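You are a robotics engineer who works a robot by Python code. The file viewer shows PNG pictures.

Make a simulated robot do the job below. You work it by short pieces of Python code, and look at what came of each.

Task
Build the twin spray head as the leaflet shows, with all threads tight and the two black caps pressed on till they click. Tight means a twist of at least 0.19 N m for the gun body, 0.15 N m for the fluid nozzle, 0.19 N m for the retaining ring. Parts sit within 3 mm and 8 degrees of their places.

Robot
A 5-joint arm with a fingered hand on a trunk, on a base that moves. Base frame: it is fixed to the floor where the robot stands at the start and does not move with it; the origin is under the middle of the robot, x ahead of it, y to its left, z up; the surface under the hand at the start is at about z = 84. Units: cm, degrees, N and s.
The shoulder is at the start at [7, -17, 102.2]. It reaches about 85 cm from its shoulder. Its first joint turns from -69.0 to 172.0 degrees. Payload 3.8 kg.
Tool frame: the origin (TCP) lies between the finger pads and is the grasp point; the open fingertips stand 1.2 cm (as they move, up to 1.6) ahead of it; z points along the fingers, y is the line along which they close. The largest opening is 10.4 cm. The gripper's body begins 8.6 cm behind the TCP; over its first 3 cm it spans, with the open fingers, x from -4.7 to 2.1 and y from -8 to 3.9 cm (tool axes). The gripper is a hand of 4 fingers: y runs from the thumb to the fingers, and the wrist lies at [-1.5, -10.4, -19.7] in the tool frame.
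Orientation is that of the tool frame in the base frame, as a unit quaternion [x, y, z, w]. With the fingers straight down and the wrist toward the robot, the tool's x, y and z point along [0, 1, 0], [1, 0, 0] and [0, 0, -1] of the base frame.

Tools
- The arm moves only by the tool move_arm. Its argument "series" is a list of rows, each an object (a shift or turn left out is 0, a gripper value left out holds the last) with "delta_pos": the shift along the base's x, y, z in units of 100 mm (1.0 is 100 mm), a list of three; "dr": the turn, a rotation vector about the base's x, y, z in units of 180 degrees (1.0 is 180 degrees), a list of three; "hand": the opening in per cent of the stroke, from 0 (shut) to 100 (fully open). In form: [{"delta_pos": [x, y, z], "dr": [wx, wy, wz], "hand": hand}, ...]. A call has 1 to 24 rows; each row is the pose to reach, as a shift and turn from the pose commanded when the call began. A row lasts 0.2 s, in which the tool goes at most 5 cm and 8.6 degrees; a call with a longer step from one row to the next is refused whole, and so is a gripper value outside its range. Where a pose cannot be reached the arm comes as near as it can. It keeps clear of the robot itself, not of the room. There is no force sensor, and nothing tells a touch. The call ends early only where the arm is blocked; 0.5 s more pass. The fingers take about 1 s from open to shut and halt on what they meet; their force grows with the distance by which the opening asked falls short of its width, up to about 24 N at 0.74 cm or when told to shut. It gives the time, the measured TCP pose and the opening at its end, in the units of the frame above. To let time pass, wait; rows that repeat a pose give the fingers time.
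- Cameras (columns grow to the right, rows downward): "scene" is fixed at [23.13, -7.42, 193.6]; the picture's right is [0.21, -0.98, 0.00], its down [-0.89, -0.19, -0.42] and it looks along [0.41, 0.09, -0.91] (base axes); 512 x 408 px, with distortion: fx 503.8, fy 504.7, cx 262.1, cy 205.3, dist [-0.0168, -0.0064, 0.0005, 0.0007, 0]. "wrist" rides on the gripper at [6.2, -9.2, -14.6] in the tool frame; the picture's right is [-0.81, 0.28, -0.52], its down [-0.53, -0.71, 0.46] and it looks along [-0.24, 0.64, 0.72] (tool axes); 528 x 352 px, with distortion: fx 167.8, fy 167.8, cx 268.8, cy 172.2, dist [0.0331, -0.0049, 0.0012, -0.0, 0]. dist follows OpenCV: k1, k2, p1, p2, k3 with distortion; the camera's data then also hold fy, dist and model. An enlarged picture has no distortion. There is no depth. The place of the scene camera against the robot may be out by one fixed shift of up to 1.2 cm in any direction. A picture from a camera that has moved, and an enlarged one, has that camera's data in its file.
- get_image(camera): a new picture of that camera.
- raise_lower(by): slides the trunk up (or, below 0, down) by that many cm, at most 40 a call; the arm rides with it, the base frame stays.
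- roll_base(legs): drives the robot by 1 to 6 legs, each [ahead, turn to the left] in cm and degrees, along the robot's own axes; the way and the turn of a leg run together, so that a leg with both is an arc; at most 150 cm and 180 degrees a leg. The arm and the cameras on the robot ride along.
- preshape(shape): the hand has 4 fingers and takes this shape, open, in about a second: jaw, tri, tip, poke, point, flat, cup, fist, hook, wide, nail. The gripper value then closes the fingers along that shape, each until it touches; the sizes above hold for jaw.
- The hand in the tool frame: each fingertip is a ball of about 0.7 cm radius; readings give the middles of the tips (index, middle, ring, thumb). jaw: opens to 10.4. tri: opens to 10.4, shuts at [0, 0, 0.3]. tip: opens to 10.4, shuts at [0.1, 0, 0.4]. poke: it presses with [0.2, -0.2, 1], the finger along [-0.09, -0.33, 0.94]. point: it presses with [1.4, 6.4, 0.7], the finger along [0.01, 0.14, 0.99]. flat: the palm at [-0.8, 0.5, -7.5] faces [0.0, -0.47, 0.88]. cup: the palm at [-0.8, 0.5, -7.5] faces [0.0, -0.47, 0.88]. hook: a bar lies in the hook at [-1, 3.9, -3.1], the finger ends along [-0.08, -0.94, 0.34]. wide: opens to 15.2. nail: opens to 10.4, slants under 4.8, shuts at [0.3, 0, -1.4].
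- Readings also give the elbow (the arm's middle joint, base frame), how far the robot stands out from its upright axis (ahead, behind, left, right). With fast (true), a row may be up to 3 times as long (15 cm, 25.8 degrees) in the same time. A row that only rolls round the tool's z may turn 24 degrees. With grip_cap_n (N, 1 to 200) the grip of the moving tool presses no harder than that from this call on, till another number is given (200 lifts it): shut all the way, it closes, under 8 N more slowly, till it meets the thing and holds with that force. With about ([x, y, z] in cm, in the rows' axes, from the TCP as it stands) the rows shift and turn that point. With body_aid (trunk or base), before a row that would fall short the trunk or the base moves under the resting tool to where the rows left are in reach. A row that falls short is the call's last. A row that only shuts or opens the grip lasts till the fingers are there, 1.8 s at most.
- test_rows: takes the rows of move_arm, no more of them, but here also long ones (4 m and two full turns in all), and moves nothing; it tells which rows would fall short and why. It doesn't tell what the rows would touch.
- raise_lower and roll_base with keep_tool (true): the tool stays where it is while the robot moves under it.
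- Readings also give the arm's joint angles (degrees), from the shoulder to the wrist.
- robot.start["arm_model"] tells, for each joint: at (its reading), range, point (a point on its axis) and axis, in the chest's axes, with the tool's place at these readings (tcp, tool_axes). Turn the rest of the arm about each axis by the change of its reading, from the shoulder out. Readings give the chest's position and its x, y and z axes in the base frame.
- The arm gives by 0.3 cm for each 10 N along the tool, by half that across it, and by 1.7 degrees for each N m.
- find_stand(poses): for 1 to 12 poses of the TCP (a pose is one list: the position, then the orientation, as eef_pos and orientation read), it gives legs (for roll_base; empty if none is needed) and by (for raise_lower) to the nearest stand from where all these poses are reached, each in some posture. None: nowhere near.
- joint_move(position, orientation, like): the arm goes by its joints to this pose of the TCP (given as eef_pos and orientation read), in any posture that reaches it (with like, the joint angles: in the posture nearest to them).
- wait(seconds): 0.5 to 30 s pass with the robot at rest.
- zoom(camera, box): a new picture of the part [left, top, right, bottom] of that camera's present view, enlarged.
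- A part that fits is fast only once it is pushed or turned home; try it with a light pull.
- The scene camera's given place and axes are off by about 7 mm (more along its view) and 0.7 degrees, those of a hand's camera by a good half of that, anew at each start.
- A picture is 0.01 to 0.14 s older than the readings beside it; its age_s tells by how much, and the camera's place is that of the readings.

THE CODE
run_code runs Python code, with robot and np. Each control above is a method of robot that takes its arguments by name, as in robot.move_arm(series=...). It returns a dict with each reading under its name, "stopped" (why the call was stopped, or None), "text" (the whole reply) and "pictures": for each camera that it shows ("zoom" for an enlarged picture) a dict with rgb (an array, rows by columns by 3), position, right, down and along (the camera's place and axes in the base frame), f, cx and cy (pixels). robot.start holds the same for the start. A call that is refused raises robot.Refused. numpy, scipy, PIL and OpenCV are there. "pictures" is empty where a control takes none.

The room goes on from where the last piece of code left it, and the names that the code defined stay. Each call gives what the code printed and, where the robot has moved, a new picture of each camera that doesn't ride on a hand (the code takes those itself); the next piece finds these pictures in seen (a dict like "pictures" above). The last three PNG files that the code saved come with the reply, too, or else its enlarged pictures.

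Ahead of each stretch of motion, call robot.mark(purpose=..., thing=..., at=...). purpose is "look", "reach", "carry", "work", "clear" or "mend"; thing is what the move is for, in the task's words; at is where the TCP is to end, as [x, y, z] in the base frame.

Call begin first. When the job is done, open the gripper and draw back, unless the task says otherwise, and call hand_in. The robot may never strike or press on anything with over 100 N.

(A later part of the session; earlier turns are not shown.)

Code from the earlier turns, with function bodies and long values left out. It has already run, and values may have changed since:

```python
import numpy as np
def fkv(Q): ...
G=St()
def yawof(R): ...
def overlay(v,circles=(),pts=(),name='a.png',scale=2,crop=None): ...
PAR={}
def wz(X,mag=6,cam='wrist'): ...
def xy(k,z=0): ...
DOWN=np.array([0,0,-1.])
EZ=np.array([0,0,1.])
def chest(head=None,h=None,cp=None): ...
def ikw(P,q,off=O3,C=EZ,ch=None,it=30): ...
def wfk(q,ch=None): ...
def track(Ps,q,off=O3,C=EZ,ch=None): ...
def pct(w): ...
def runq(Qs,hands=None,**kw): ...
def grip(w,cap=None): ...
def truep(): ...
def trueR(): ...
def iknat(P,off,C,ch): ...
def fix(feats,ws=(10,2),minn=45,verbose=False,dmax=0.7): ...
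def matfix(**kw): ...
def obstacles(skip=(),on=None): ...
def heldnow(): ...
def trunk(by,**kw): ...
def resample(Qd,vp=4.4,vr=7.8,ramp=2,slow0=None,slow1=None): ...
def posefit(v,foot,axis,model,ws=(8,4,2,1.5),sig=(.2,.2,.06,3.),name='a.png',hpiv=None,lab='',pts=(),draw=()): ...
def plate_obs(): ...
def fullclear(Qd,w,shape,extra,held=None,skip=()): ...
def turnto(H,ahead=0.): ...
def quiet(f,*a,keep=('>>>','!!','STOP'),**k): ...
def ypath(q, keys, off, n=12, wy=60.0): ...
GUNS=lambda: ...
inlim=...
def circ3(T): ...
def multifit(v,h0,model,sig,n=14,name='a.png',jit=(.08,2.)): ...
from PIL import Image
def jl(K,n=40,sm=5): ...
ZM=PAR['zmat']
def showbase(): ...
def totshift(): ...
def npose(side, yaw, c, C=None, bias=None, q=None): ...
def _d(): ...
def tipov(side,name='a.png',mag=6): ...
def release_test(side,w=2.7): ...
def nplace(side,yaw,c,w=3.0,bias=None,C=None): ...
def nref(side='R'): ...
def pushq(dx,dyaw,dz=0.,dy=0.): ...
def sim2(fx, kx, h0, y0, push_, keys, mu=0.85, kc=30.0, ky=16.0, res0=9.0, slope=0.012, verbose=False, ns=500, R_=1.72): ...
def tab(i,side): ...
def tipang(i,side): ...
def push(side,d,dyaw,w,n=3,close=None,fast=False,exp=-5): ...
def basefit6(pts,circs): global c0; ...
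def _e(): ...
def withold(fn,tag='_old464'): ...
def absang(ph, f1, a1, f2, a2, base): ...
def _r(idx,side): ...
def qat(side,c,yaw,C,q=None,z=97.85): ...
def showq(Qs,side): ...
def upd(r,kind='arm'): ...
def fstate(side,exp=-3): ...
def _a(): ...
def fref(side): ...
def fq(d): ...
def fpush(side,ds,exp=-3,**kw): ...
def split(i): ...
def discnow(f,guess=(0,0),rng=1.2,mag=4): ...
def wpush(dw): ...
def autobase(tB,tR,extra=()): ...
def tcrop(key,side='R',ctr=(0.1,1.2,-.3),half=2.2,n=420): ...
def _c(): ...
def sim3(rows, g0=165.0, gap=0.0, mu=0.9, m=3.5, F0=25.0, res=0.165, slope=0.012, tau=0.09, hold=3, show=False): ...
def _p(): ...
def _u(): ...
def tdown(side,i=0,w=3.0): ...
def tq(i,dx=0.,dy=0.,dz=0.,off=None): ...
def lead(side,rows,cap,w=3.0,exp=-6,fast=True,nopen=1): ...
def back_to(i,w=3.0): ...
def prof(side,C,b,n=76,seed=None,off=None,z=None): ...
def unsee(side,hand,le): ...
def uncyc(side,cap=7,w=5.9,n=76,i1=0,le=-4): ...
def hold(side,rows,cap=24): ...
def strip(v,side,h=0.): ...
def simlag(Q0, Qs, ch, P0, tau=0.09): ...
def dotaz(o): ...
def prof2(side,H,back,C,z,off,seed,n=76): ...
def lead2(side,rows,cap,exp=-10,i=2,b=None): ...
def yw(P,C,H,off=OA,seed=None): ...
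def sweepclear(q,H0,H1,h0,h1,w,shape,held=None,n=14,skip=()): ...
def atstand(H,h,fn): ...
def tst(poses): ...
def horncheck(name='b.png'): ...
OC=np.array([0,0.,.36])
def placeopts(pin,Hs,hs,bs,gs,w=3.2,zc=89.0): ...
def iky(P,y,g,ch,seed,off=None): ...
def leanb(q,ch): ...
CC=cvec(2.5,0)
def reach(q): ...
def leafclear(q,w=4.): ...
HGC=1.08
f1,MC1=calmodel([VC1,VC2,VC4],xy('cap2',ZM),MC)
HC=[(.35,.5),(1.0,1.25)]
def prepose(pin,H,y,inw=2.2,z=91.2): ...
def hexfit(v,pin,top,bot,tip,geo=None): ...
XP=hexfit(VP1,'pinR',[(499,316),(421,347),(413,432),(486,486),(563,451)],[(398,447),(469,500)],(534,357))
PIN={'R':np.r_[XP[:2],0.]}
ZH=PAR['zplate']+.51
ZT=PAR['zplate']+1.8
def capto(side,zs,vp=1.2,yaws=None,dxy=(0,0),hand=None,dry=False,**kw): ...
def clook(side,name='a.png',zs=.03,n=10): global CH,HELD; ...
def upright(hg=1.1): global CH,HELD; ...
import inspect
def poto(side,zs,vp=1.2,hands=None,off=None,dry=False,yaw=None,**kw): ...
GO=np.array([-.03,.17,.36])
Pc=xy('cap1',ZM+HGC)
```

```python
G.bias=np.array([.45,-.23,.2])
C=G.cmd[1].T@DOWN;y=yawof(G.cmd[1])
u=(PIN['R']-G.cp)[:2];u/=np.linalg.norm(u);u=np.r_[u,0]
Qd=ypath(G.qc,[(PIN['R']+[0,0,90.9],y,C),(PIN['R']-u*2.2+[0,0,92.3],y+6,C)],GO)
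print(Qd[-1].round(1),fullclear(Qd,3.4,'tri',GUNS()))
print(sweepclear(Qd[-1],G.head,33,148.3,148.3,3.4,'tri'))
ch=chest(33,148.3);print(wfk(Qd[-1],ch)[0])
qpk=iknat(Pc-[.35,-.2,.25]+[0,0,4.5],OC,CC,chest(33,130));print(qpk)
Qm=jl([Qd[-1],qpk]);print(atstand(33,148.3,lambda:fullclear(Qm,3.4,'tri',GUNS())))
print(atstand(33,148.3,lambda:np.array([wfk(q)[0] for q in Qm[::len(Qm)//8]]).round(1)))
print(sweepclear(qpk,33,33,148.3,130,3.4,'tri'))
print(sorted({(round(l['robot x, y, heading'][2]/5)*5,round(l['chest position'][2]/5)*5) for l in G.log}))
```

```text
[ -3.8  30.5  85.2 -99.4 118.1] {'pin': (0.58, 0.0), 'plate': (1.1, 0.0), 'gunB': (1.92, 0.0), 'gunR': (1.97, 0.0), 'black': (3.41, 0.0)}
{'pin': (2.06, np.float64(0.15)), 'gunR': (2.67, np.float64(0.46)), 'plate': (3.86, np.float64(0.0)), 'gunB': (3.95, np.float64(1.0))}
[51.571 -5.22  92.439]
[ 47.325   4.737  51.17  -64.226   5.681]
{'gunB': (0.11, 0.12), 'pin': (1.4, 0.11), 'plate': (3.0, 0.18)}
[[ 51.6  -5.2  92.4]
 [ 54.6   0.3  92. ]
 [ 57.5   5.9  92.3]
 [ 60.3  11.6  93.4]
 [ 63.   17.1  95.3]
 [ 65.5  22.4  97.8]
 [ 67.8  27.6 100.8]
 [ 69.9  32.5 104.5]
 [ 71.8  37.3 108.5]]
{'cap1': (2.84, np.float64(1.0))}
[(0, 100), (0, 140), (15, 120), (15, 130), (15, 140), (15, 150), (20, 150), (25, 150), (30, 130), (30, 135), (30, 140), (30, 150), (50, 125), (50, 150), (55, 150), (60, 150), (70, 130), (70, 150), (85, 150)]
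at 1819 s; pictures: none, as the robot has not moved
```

```python
qa=Qd[-1].copy();Qleave=Qd.copy()
res=[]
for s_ in (.2,.3):
  for d1 in (0,-4,-8):
    for d3 in (0,6,12):
        qv=qa+(qpk-qa)*s_+[d1,0,d3,0,0]
        if not inlim(qv,3): continue
        Qm=jl([qa,qv,qpk]);cl=atstand(33,148.3,lambda:fullclear(Qm[::3],3.4,'tri',GUNS()))
        L=np.linalg.norm(np.diff(fkv(Qm)[0],axis=0),axis=1).sum()
        print(s_,d1,d3,round(L,1),cl)
```

```text
0.2 0 0 51.6 {'gunB': (0.12, 0.11), 'pin': (1.4, 0.11), 'plate': (3.0, 0.17)}
0.2 0 6 50.9 {'gunB': (0.24, 0.12), 'pin': (2.23, 0.05), 'plate': (3.86, 0.0)}
0.2 0 12 50.6 {'gunB': (0.31, 0.12), 'pin': (2.56, 0.05), 'plate': (3.86, 0.0)}
0.2 -4 0 53.0 {'pin': (-0.19, 0.1), 'plate': (0.86, 0.17), 'gunB': (1.06, 0.11), 'black': (3.16, 0.16)}
0.2 -4 6 51.5 {'gunB': (1.03, 0.1), 'pin': (1.57, 0.09), 'plate': (3.3, 0.14)}
0.2 -4 12 50.9 {'gunB': (0.99, 0.11), 'pin': (2.28, 0.05), 'plate': (3.86, 0.0)}
0.2 -8 0 56.6 {'plate': (-0.85, 0.16), 'pin': (-0.5, 0.15), 'black': (1.22, 0.16), 'table': (2.19, 0.16), 'gunB': (2.48, 0.17)}
0.2 -8 6 53.3 {'pin': (0.3, 0.1), 'plate': (1.26, 0.16), 'gunB': (2.17, 0.1), 'black': (3.55, 0.17)}
0.2 -8 12 51.8 {'pin': (1.77, 0.09), 'gunB': (1.92, 0.09), 'plate': (3.57, 0.09)}
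0.3 0 0 51.6 {'gunB': (0.12, 0.11), 'pin': (1.4, 0.11), 'plate': (3.0, 0.17)}
0.3 0 6 50.8 {'gunB': (0.21, 0.11), 'pin': (2.04, 0.06), 'plate': (3.82, 0.04)}
0.3 0 12 50.5 {'gunB': (0.26, 0.12), 'pin': (2.36, 0.05), 'plate': (3.86, 0.0)}
0.3 -4 0 52.8 {'pin': (0.4, 0.1), 'gunB': (0.69, 0.11), 'plate': (1.21, 0.18), 'black': (3.25, 0.23)}
0.3 -4 6 51.5 {'gunB': (0.72, 0.11), 'pin': (1.51, 0.09), 'plate': (3.19, 0.15)}
0.3 -4 12 50.8 {'gunB': (0.73, 0.11), 'pin': (2.11, 0.06), 'plate': (3.85, 0.01)}
0.3 -8 0 55.2 {'pin': (-0.66, 0.09), 'plate': (-0.56, 0.16), 'black': (1.07, 0.2), 'gunB': (1.53, 0.1), 'table': (2.05, 0.2)}
0.3 -8 6 52.9 {'pin': (0.57, 0.1), 'gunB': (1.41, 0.1), 'plate': (1.61, 0.17), 'black': (3.6, 0.22)}
0.3 -8 12 51.6 {'gunB': (1.32, 0.1), 'pin': (1.63, 0.09), 'plate': (3.4, 0.12)}
at 1819 s; pictures: none, as the robot has not moved
```

```python
robot.mark(purpose='clear',thing='black cap (fitted)',at=[48.2,-13.1,92.6])
grip(pct(3.4))
runq(resample(Qleave,vp=1.8,ramp=1,slow0=(1.,1.)))
VC2=wz(PIN['R']+[0,0,88.6],6);Image.fromarray(np.asarray(VC2['rgb']).astype('uint8')).resize((1056,704),Image.LANCZOS).save('a.png')
robot.mark(purpose='reach',thing='second black cap',at=[72.2,37.2,86.1])
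turnto(33.);G.freeze=True
print(G.p,G.q)
quiet(fix,['discB']);print(G.out)
v=wz(xy('pinB',88.),6);VB=v
overlay(v,[(xy('pinB',PAR['zplate']),.902),(xy('pinB',ZT),.3)],name='b.png')
```

```text
opening 3.3 [[0.83, 2.4, 0.4], [-0.88, 2.56, 0.43], [-2.46, -0.67, -5.61], [0.0, -2.52, 0.29]]
base [ -0.07   16.13  148.322] 33.01 t 1823.5 q-qc [ 0.21  0.21 -0.21  0.28  0.16]
[52.   -5.18 92.52] [ -3.6  30.7  85.  -99.1 118.3]
fix [('discB', 0.3)] no []
bias [ 0.363 -0.146  0.146] rot [ 0.06 -0.48 -0.15] q-qc [ 0.21  0.21 -0.21  0.28  0.16] vc [-0.04 -0.07 -0.03]
at 1823 s; pictures: scene, a.png, b.png
```

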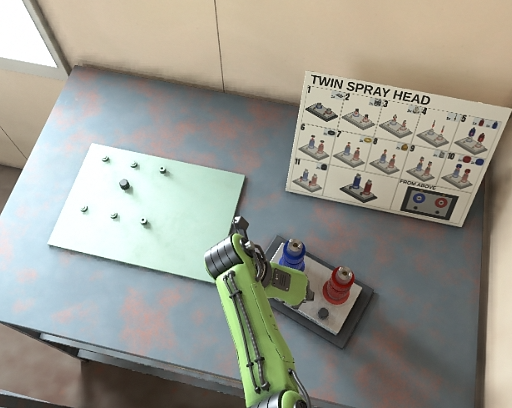

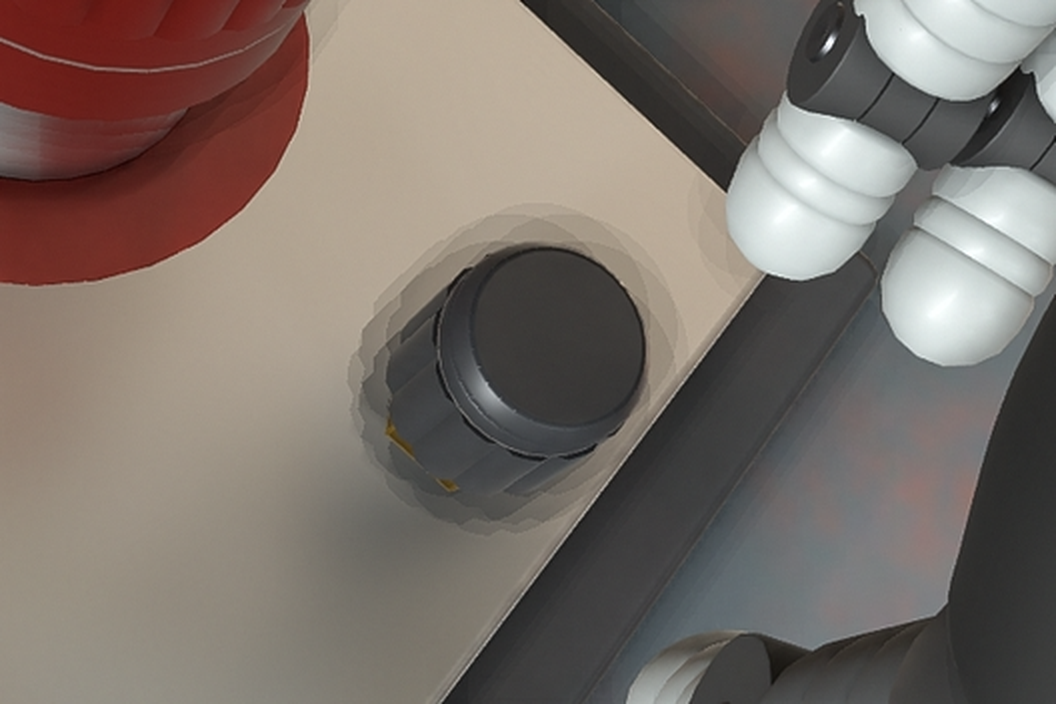

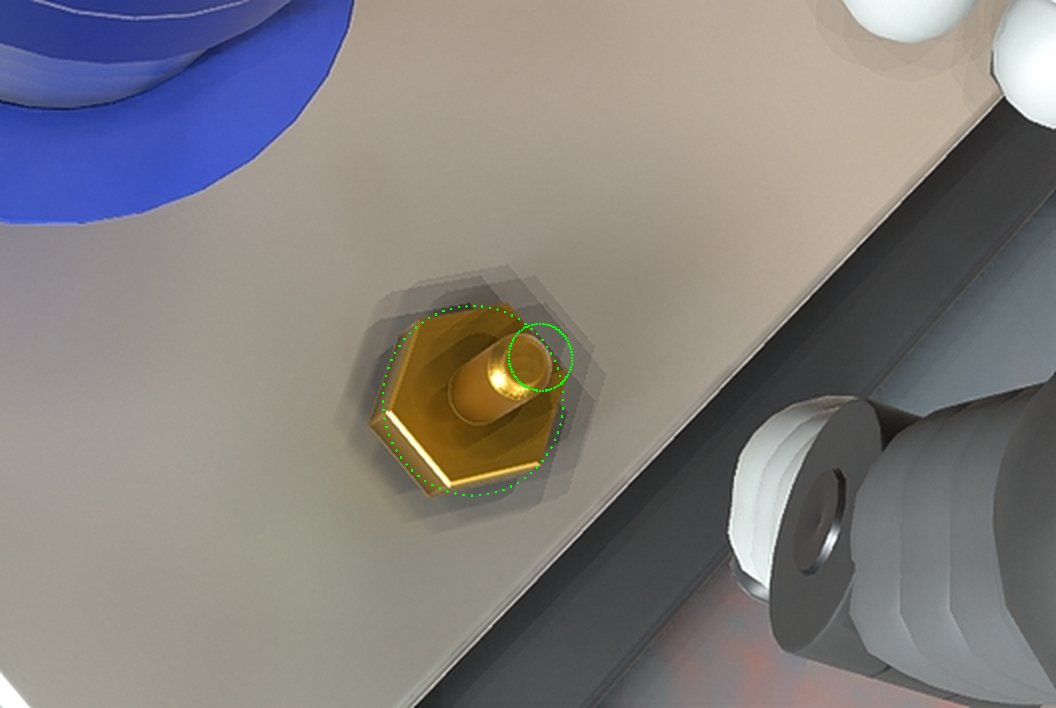

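```python
XPR=XP.copy()
XB=hexfit(VB,'pinB',[(384,412),(449,489),(542,466),(416,322),(508,302)],[(370,423),(432,497)],(526,362),geo=[.52,1.80])
PIN['B']=np.r_[XB[:2],0]
qa=G.qc.copy()
qpk=iknat(Pc-[.35,-.2,.25]+[0,0,4.5],OC,CC,chest(None,130));print(qpk)
for d1,d3 in((-10,14),(-12,16),(-12,18)):
    qv=qa+(qpk-qa)*.2+[d1,0,d3,0,0]
    Qm=jl([qa,qv,qpk]);print(d1,d3,inlim(Qm,3).all(),fullclear(Qm[::2],3.4,'tri',GUNS()))
```

```text
[53.928 -3.695  0.911 40.507  0.518  1.8  ] [0.097 0.109] [ 0.7  0.5  0.1 -0.5 -0.4 -0.1  0.4 -1.2 -0.4  0.2 -0.5  0.6 -0.2  0.4  0.1  0.3 -0.2  0. ]
[ 47.04    4.755  51.723 -64.497   5.734]
-10 14 True {'pin': (1.73, 0.08), 'gunB': (2.31, 0.08), 'plate': (3.52, 0.1)}
-12 16 True {'pin': (1.69, 0.07), 'gunB': (2.73, 0.07), 'plate': (3.44, 0.11)}
-12 18 True {'pin': (1.98, 0.06), 'gunB': (2.62, 0.07), 'plate': (3.78, 0.06)}
at 1823 s; pictures: none, as the robot has not moved
```

```python
qv=qa+(qpk-qa)*.2+[-11,0,17,0,0];Qm=jl([qa,qv,qpk]);QM=Qm.copy()
print(fullclear(Qm[::2],3.4,'tri',GUNS()))
ok=runq(resample(Qm,vp=4.0,slow0=(4.,1.8)))
print(G.p,G.q-G.qc)
if ok:
    trunk(130-G.cp[2]);G.freeze=True
    print(G.p,G.q)
    quiet(matfix);print(G.out)
    v=wz(xy('cap1',ZM+.9),6)
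    fc,ac=posefit(v,xy('cap1',ZM),EZ,MC1,sig=(.3,.3,.02,.3))
    print(fc,truep(),G.bias)
```

```text
{'pin': (2.0, 0.06), 'gunB': (2.43, 0.08), 'plate': (3.8, 0.05)}
[ 72.08  37.49 108.89] [ 0.66   0.045 -0.923  0.397  0.266]
trunk 148.3216666666667 -> 130.0 t 1831.0
[72.12 37.35 90.55] [ 47.8   4.9  50.5 -64.    6. ]
fix [] no ['cap1C']
bias [0.495 0.128 0.346] rot [ 0.13 -0.01 -0.45] q-qc [ 0.76  0.14 -1.22  0.5   0.27] vc [0. 0. 0.]

 moved [0.184 0.123 0.008] piv [0.188 0.117 0.008] axis [ 0.004 -0.005  1.   ] tilt 0.3 inliers [31, 33, 44] []
[72.339 37.336 84.71 ] [72.265 37.512 90.738] [0.495 0.128 0.346]
at 1831 s; pictures: scene, a.png
```

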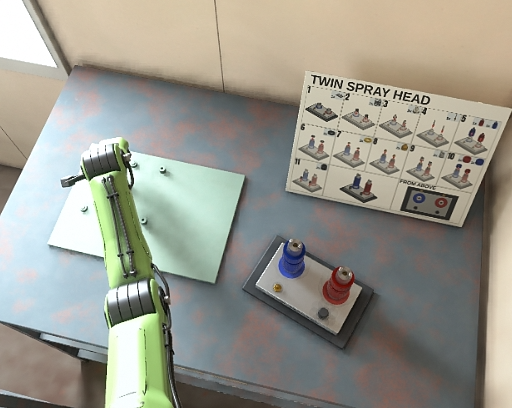

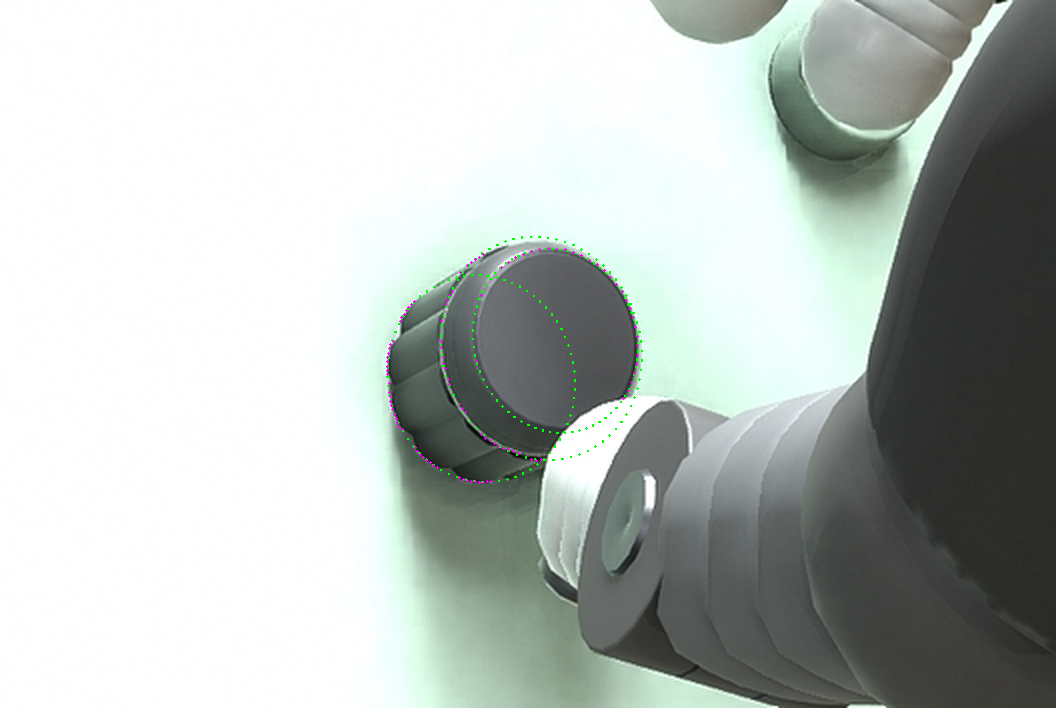

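```python
GO=np.array([-.02,.1,.36]);Fc=fc.copy()
def downto(P,vp=1.5,C=None,off=None):
    off=GO if off is None else off;C=CC if C is None else C
    P0=G.cmd[0]+G.cmd[1]@off;C0=G.cmd[1].T@DOWN;P1=np.array(P)-G.bias;s=np.linspace(0,1,16)[1:]
    sx=np.minimum(1,s*1.6)
    Ps=[np.r_[P0[:2]+(P1-P0)[:2]*a,P0[2]+(P1-P0)[2]*b] for a,b in zip(sx,s)];Cs=np.array([C0+(C-C0)*a for a in sx]);Cs/=np.linalg.norm(Cs,axis=1)[:,None]
    Qd=np.r_[G.qc[None],track(Ps,G.qc,off,Cs)]
    print(Qd[-1].round(1),fullclear(Qd[::3],3.4,'tri',GUNS(),skip=('cap1',)))
    return runq(resample(Qd,vp=vp,ramp=1))
downto(np.r_[Fc[:2],ZM+HGC+1.7])
quiet(fix,[]);print(G.out)
v=wz(Fc+[0,0,.9],6)
fc,ac=posefit(v,Fc,EZ,MC1,sig=(.3,.3,.3,.3))
print(fc,truep()+trueR()@GO,G.bias,'cap in tool',trueR().T@(fc+[0,0,HGC]-truep()))
```

```text
[ 46.7   4.8  46.5 -59.    5.8] {'table': (2.17, 0.83), 'pegC': (2.65, 0.83)}
fix [] no []
bias [0.328 0.159 0.206] rot [ 0.14  0.   -0.3 ] q-qc [ 0.96 -0.06 -1.69  0.86  0.33] vc [0. 0. 0.]

 moved [-0.088 -0.14   0.026] piv [-0.087 -0.141  0.026] axis [ 0.001 -0.002  1.   ] tilt 0.1 inliers [45, 32, 35] []
[72.251 37.197 84.736] [72.173 37.367 87.342] [0.328 0.159 0.206] cap in tool [-0.211  0.166  1.884]
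at 1833 s; pictures: scene, a.png
```

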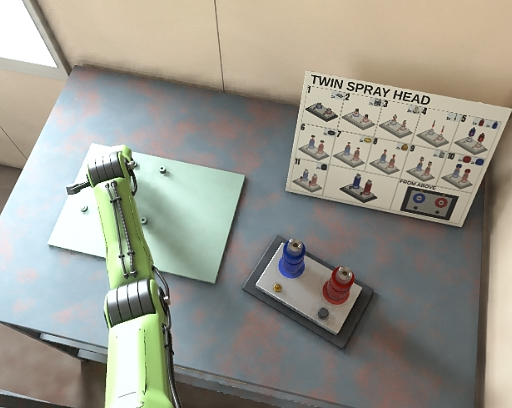

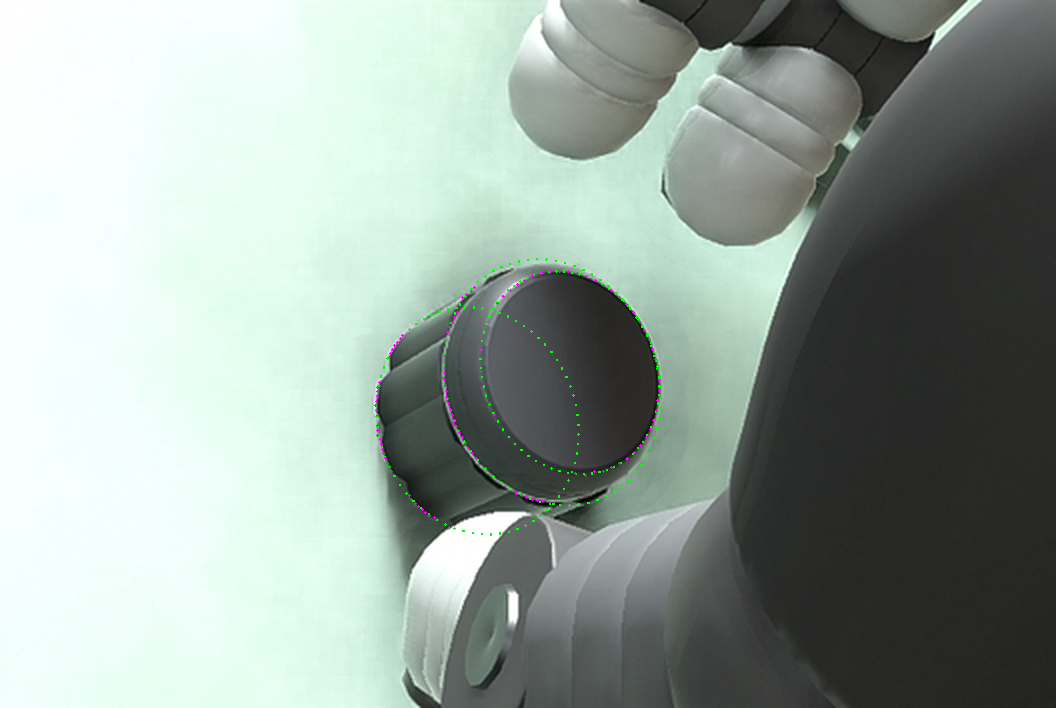

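```python
Fc=fc.copy()
downto(np.r_[Fc[:2],ZM+HGC+.02],vp=.8)
quiet(fix,[]);v=wz(Fc+[0,0,.9],6)
fc,ac=posefit(v,Fc,EZ,MC1,sig=(.3,.3,.1,.3),name='b.png')
ct=trueR().T@(fc+[0,0,HGC]-truep());print(fc,G.bias,'cap in tool',ct)
if np.linalg.norm(ct-GO)<.35:
    grip(0,cap=7)
    quiet(fix,[]);v=wz(Fc+[0,0,.9],6)
    fc,ac=posefit(v,fc,EZ,MC1,sig=(.2,.2,.1,2.),name='a.png')
    HELD=trueR().T@(fc-truep());CH=-trueR().T@ac;print(HELD,CH)
```

```text
[ 47.    4.8  42.8 -55.6   5.8] {'table': (0.63, 0.83), 'pegC': (1.73, 0.83), 'pegA': (3.61, 0.83)}
 moved [ 0.043  0.076 -0.169] piv [ 0.039  0.072 -0.169] axis [-0.004 -0.004  1.   ] tilt 0.3 inliers [46, 37, 40] []
[72.294 37.273 84.567] [0.333 0.138 0.173] cap in tool [0.052 0.18  0.478]
opening 1.51 [[0.9, 1.35, 0.4], [-0.89, 1.37, 0.41], [-2.46, -0.67, -5.61], [-0.02, -1.82, 0.3]]
 moved [ 0.002 -0.046 -0.022] piv [-0.033 -0.021 -0.023] axis [-0.031  0.022  0.999] tilt 2.2 inliers [10, 24, 10] []
[0.025 0.23  1.568] [-0.035  0.061  0.997]
at 1835 s; pictures: scene, b.png, a.png
```

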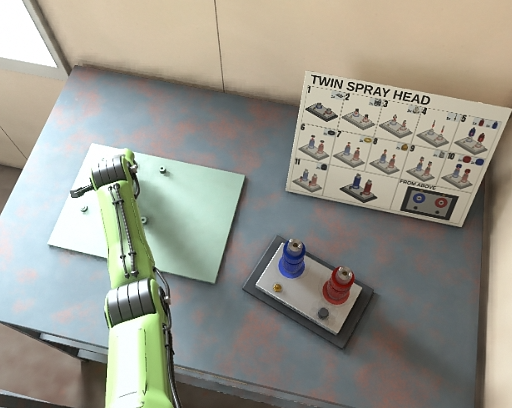

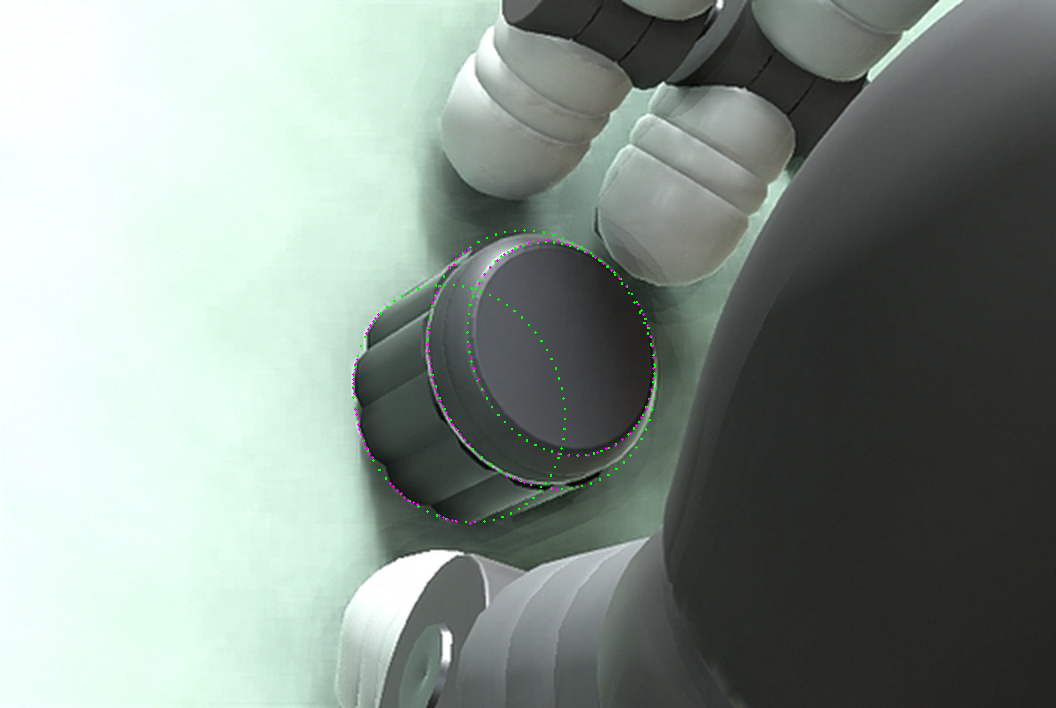

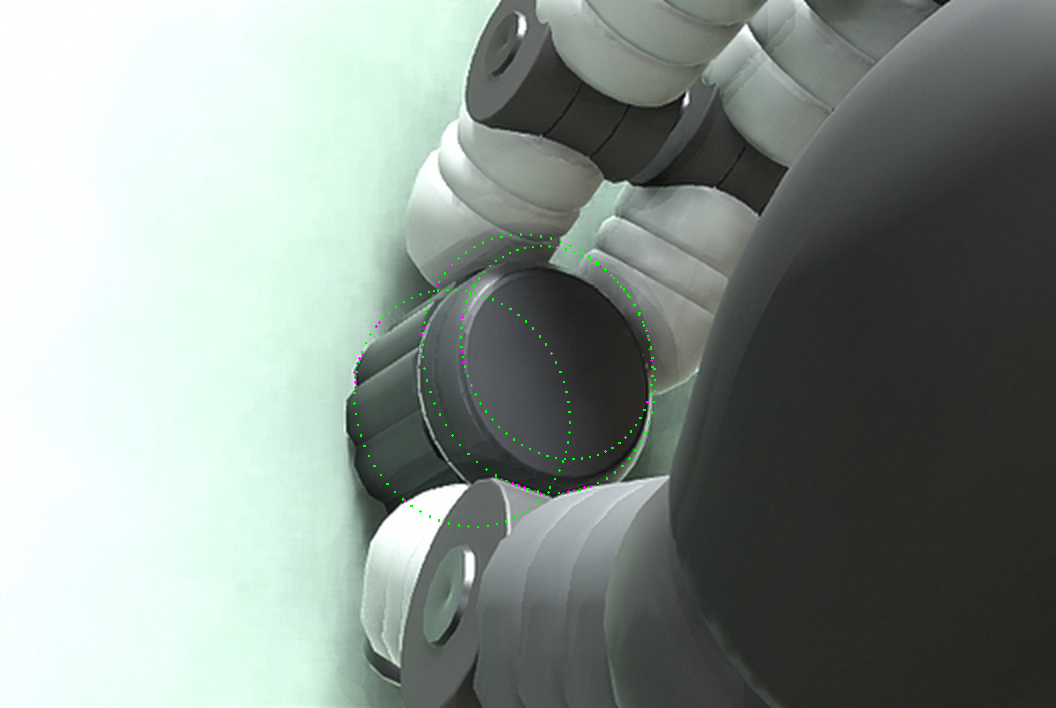

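```python
robot.mark(purpose='carry',thing='second black cap',at=[53.95,-3.6,89.6])
trunk(148.3-G.cp[2]);G.freeze=True
T=np.array(G.st['fingertips'])[[0,1,3]];c_,r_=circ3(T);print(T,c_,r_,G.st['opening'])
quiet(fix,[])
HELD=np.r_[c_,.36]+CC*(HGC+.1);CH=CC.copy()
ft,ax=heldnow();v=wz(ft+ax*.8,6)
HELD,CH=multifit(v,HELD,MC1,(.15,.15,.15,2.5),n=16);print(HELD,CH)
```

```text
trunk 130.0 -> 148.24 t 1837.9
[[ 0.87  1.24  0.38]
 [-0.89  1.37  0.41]
 [-0.11 -1.7   0.29]] [-0.111 -0.066] 1.633762057755771 1.51
[(np.int64(97), array([-0.04,  0.01]), array([-0.029,  0.012])), (np.int64(72), array([-0.08,  0.01]), array([-0.024, -0.036])), (np.int64(66), array([-0.07,  0.03]), array([-0.042, -0.02 ])), (np.int64(61), array([-0.03,  0.03]), array([-0.006,  0.052]))]
[-0.042  0.015  1.521] [-0.028  0.013  1.   ]
at 1838 s; pictures: scene, a.png
```

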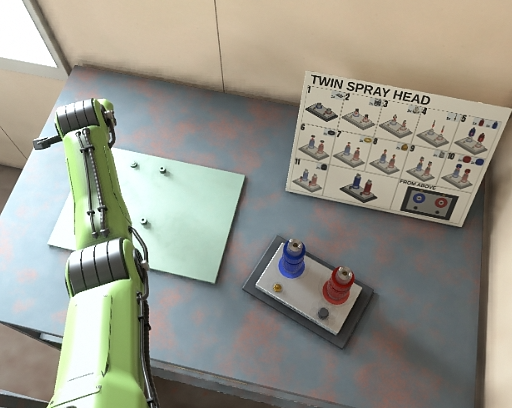

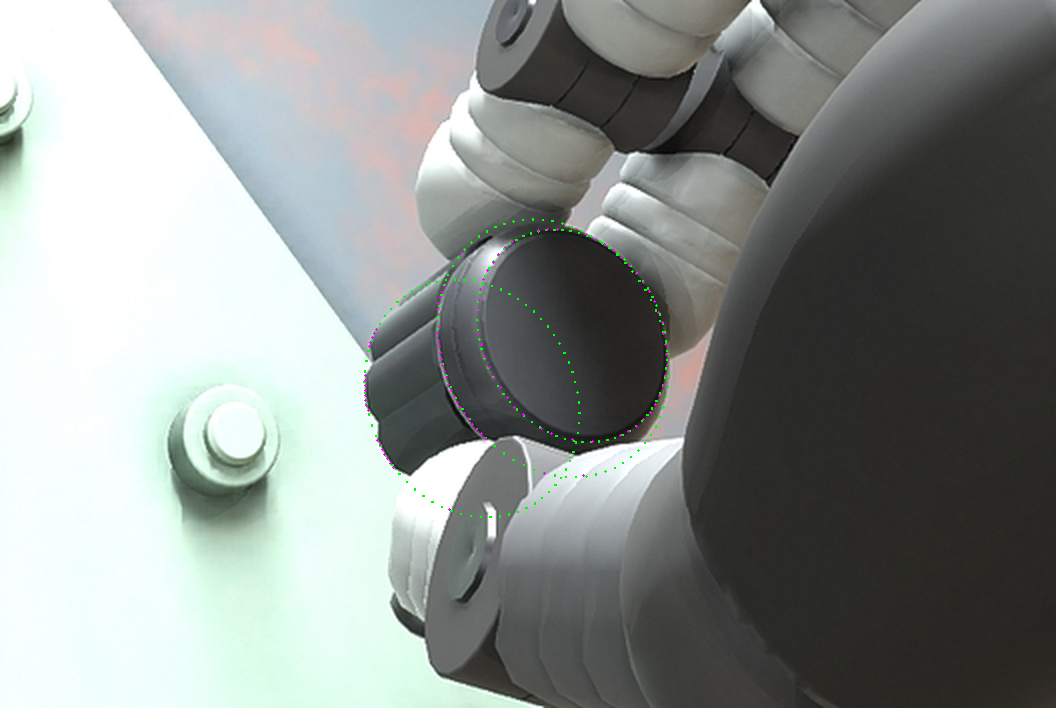

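```python
bB=np.array([.45,-.18,.25])
qend,e=ikw(PIN['B']+[0,0,90.1]-bB,np.array([8,26,67,-99,129.]),HELD,CH);print(qend,e,yawof(wfk(qend)[1]))
u=(PIN['B']-G.cp)[:2];u/=np.linalg.norm(u);u=np.r_[u,0]
qpre=iky(PIN['B']-u*1.6+[0,0,91.2]-bB,yawof(wfk(qend)[1])+6,np.degrees(CH[0]),chest(),qend,HELD);print(qpre)
for s_,d1,d3 in((.2,-11,17),(.2,-13,20),(.17,-13,20),(.15,-12,18)):
    qv2=qpre+(G.qc-qpre)*s_+[d1,0,d3,0,0]
    Qm=jl([G.qc,qv2,qpre,qend],sm=4);print(s_,d1,d3,inlim(Qm,3).all(),fullclear(Qm[::2],2.,'tri',GUNS(),HC,skip=('cap1',)))
```

```text
[   8.566   26.628   69.227 -104.699  134.18 ] 4.277481661045745e-08 -111.08207014976423
[   3.198   27.048   79.083 -106.488  131.163]
0.2 -11 17 True {'pin': (0.37, 0.99), 'plate': (2.17, 0.99), 'gunB': (2.86, 0.99)}
0.2 -13 20 True {'pin': (0.37, 0.99), 'plate': (2.17, 0.99), 'gunB': (2.86, 0.99)}
0.17 -13 20 True {'pin': (0.47, 0.99), 'plate': (2.27, 0.99), 'gunB': (3.0, 0.99)}
0.15 -12 18 True {'pin': (0.47, 0.99), 'plate': (2.27, 0.99), 'gunB': (3.0, 0.99)}
at 1838 s; pictures: none, as the robot has not moved
```

```python
qv2=qpre+(G.qc-qpre)*.2+[-9,0,14,0,0]
Qm=jl([G.qc,qv2,qpre,qend],sm=4);print(inlim(Qm,3).all(),fullclear(Qm[:-10:2],2.,'tri',GUNS(),HC,skip=('cap1',)))
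P_=np.array([wfk(q)[0]+wfk(q)[1]@HELD for q in Qm]);print(P_[-60::6].round(1))
ok=runq(resample(Qm,vp=3.6,slow1=(2.,1.0)))
XP=XB.copy()
ft,ax=clook('B',zs=.05)
```

```text
True {'pin': (1.46, 0.99), 'plate': (3.02, 0.93), 'gunB': (3.04, 0.91)}
[[53.8  6.9 90.8]
 [53.3  5.8 90.8]
 [53.1  4.6 90.7]
 [53.   3.4 90.7]
 [52.8  2.1 90.6]
 [52.6  0.8 90.6]
 [52.4 -0.4 90.7]
 [52.2 -1.7 90.8]
 [52.3 -2.7 90.7]
 [52.8 -3.3 90.3]]
HELD [-0.    -0.021  1.495] [-0.012  0.006  1.   ] foot [-0.285  0.369 90.159] over hex 2.222 [-0.021  0.     1.   ] yaw -111.3 bias [0.11 0.17 0.28] 1.58 [ 0.87  1.24  0.38 -0.89  1.21  0.41 -0.14 -1.85  0.26]
at 1843 s; pictures: scene, a.png
```

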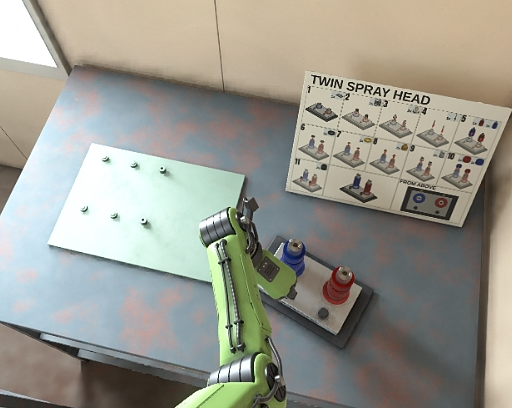

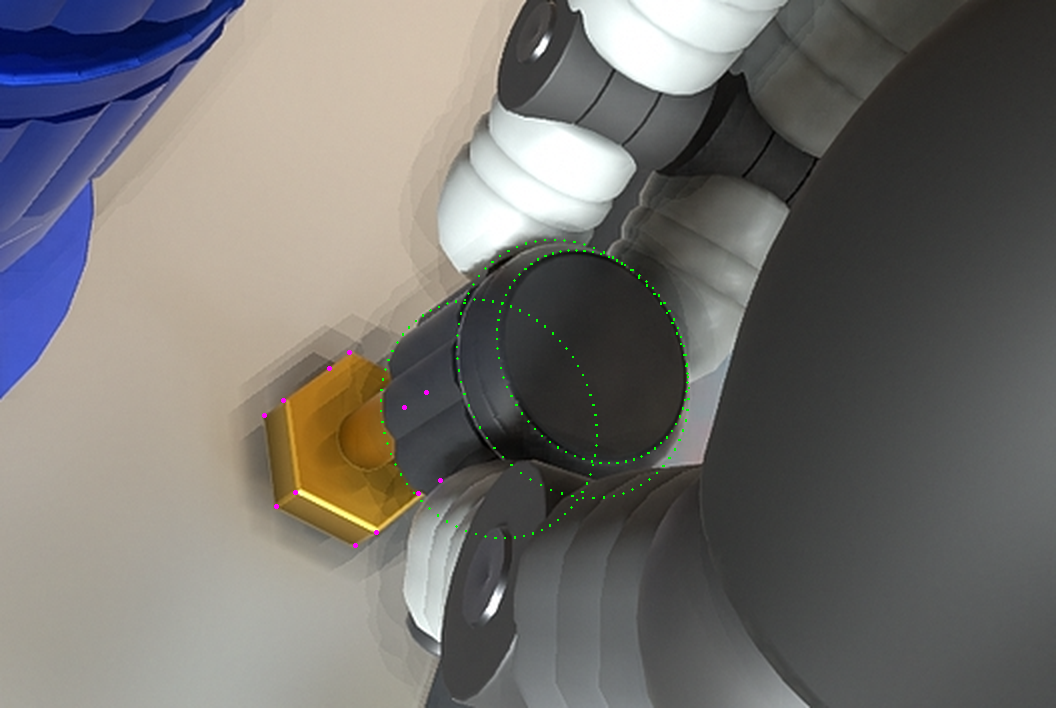

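```python
capto('B',[89.55],vp=.45)
ft,ax=clook('B',zs=.05)
```

```text
yaws [-111.6] end tilt 0.00 4 {'gunB': (2.11, 0.92)}
HELD [-0.006 -0.033  1.494] [-0.015  0.004  1.   ] foot [ 0.02  -0.056 89.487] over hex 1.550 [ 0.003 -0.003  1.   ] yaw -111.9 bias [0.12 0.1  0.22] 1.58 [ 0.87  1.24  0.38 -0.89  1.21  0.41 -0.14 -1.85  0.26]
at 1844 s; pictures: scene, a.png
```

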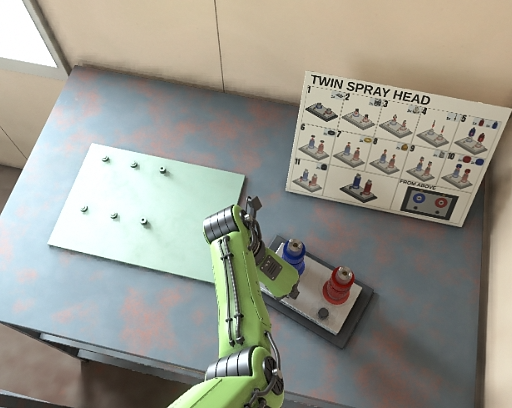

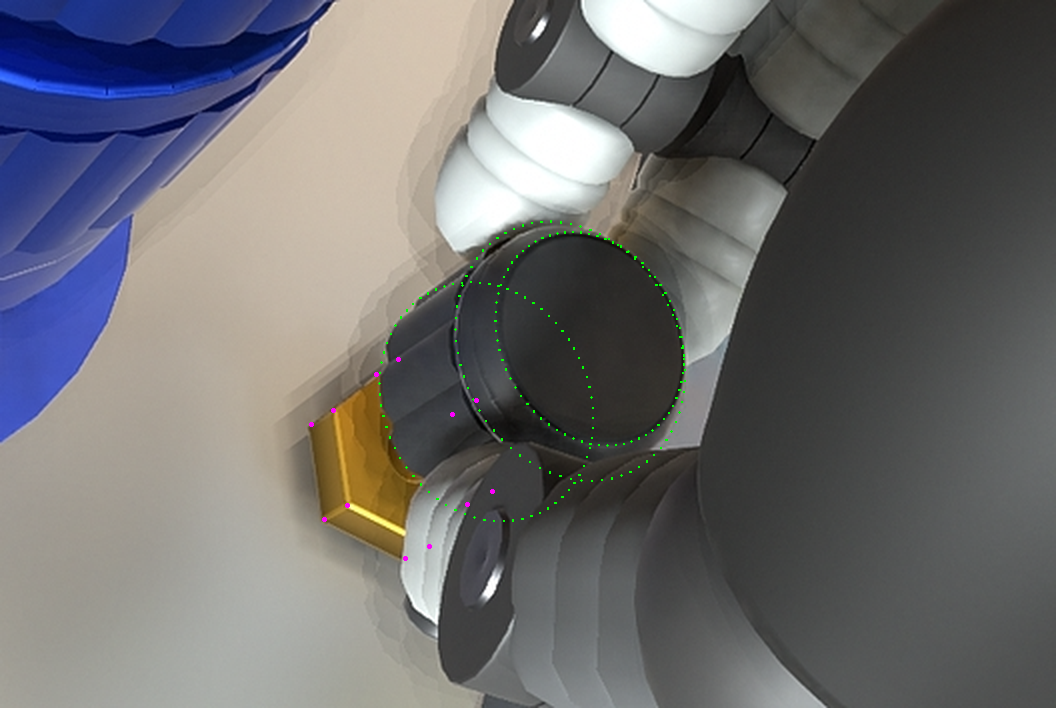

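```python
robot.mark(purpose='work',thing='second black cap (press on)',at=[53.95,-3.7,89.5])
BB0=G.bias.copy()
capto('B',[88.7],vp=.3)
ft,ax=clook('B',zs=.15)
```

```text
yaws [-114.2] end tilt 0.00 5 {'gunB': (2.06, 0.92)}
HELD [-0.073 -0.011  1.479] [-0.068  0.013  0.998] foot [-0.003 -0.004 88.738] over hex 0.800 [ 0.059 -0.016  0.998] yaw -114.4 bias [0.2  0.09 0.24] 1.59 [ 0.87  1.24  0.38 -0.89  1.21  0.41 -0.02 -1.69  0.33]
at 1845 s; pictures: scene, a.png
```

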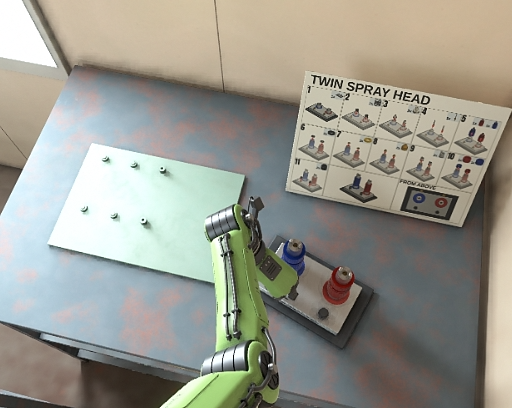

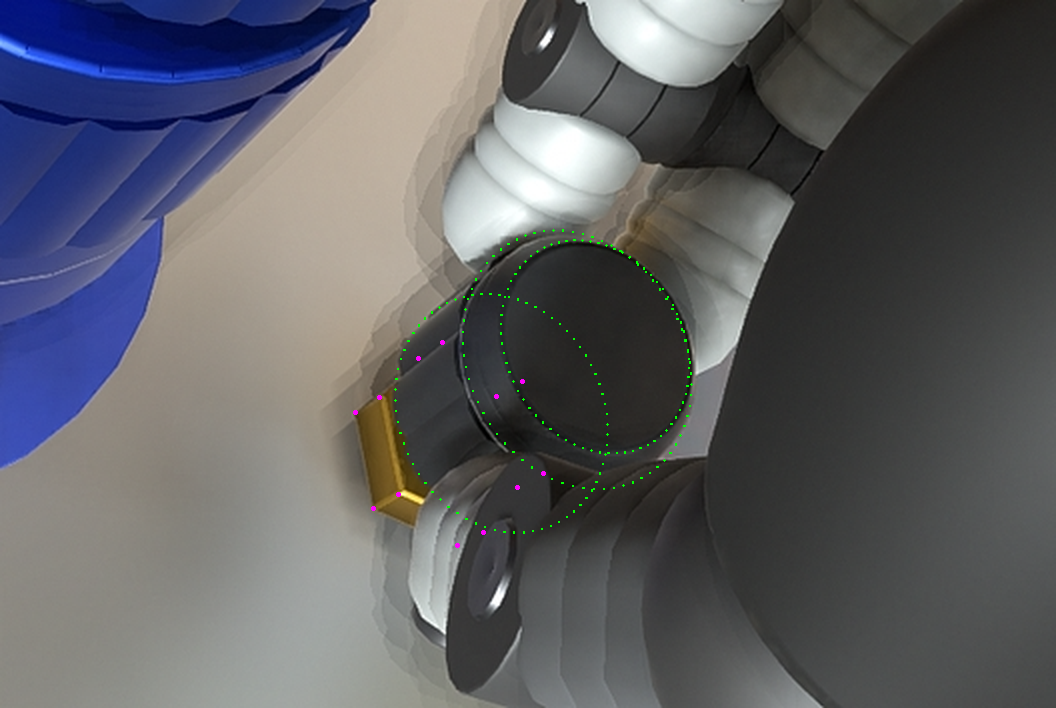

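```python
BB0=G.bias.copy()
upright()
capto('B',[88.2,87.7],yaws=[-115,-115.5],vp=.3)
ft,ax=clook('B',zs=.3)
print((G.bias-BB0).round(2),truep())
```

```text
yaws [-115.  -115.5] end tilt 0.21 6 {'gunB': (1.69, 0.96)}
HELD [0.016 0.024 1.384] [-0.01   0.015  1.   ] foot [-0.013  0.024 87.992] over hex 0.054 [0.003 0.008 1.   ] yaw -115.8 bias [0.19 0.17 0.43] 1.54 [ 0.87  1.24  0.38 -0.91  1.19  0.31  0.03 -1.68  0.24]
[-0.01  0.08  0.19] [53.894 -3.643 89.375]
at 1847 s; pictures: scene, a.png
```

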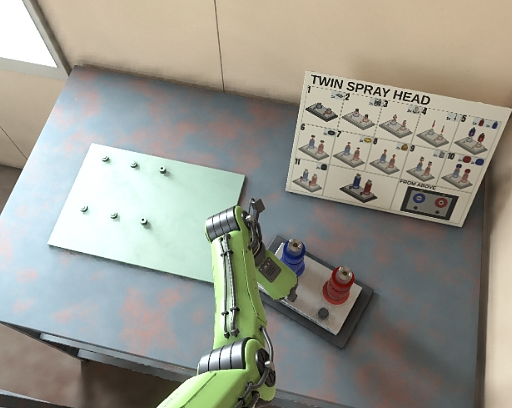

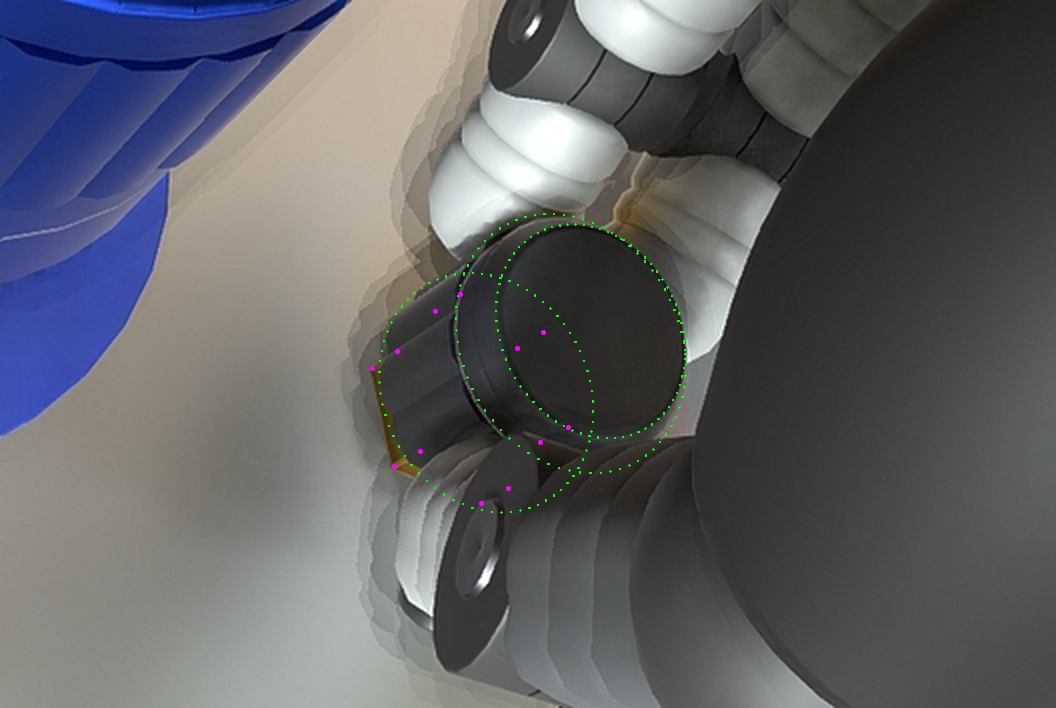

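```python
G.bias=np.array([.19,.12,.24]);B0=G.bias.copy()
PO=np.array([.05,.12,1.07])
poto('B',[90.35],dry=True)
grip(pct(2.7))
poto('B',[90.35],vp=1.2)
grip(0,cap=10)
quiet(fix,['discB']);B0=G.bias.copy();print(G.bias,truep()+trueR()@PO-PIN['B'])
v=wz(PIN['B']+[0,0,89.],6)
fc,ac=posefit(v,PIN['B']+[0,0,88.0],EZ,MC1,sig=(.08,.08,.3,2.),name='b.png')
print(fc-PIN['B'],fc[2]-ZH)
if abs(fc[2]-88.)<.25 and ac[2]>.997:
    poto('B',[89.1],vp=.35)
    quiet(fix,['discB']);print('bias-B0',(G.bias-B0).round(2),truep()+trueR()@PO-PIN['B'],G.st['fingertips'],G.st['opening'])
    v=wz(PIN['B']+[0,0,89.],6)
    fc,ac=posefit(v,PIN['B']+[0,0,88.],EZ,MC1,sig=(.08,.08,.3,2.))
    print(fc-PIN['B'],fc[2]-ZH)
```

```text
4 q end [  11.8   26.3   64.  -105.5  136.5] {'gunB': (1.69, 0.0)}
opening 2.81 [[0.96, 1.97, 0.44], [-0.82, 1.99, 0.29], [-2.5, -0.67, -5.78], [0.04, -2.07, 0.4]]
4 q end [  11.8   26.3   64.  -105.5  136.5] {'gunB': (1.69, 0.0)}
opening 0.02 [[0.93, 0.41, 0.48], [-0.82, 0.41, 0.42], [-2.46, -0.72, -5.52], [0.04, -0.72, 0.26]]
[0.255 0.054 0.231] [ 0.066 -0.065 90.341]
 moved [-0.012  0.015 -0.005] piv [ 0.003  0.029 -0.005] axis [0.013 0.013 1.   ] tilt 1.1 inliers [6, 41, 41] []
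[-0.012  0.015 87.995] 0.05796088322009041
6 q end [  12.3   25.7   61.  -102.7  136.5] {'gunB': (2.19, 0.92)}
bias-B0 [ 0.   -0.02  0.96] [ 0.011 -0.025 90.058] [[0.88, 0.19, 0.37], [-0.88, 0.13, 0.23], [-2.59, -0.39, -6.64], [0.05, -0.37, 0.24]] 0.02
 moved [0.    0.027 0.052] piv [0.02  0.035 0.052] axis [0.017 0.008 1.   ] tilt 1.1 inliers [7, 42, 36] []
[ 0.     0.027 88.052] 0.11506469858343849
at 1852 s; pictures: scene, b.png, a.png
```

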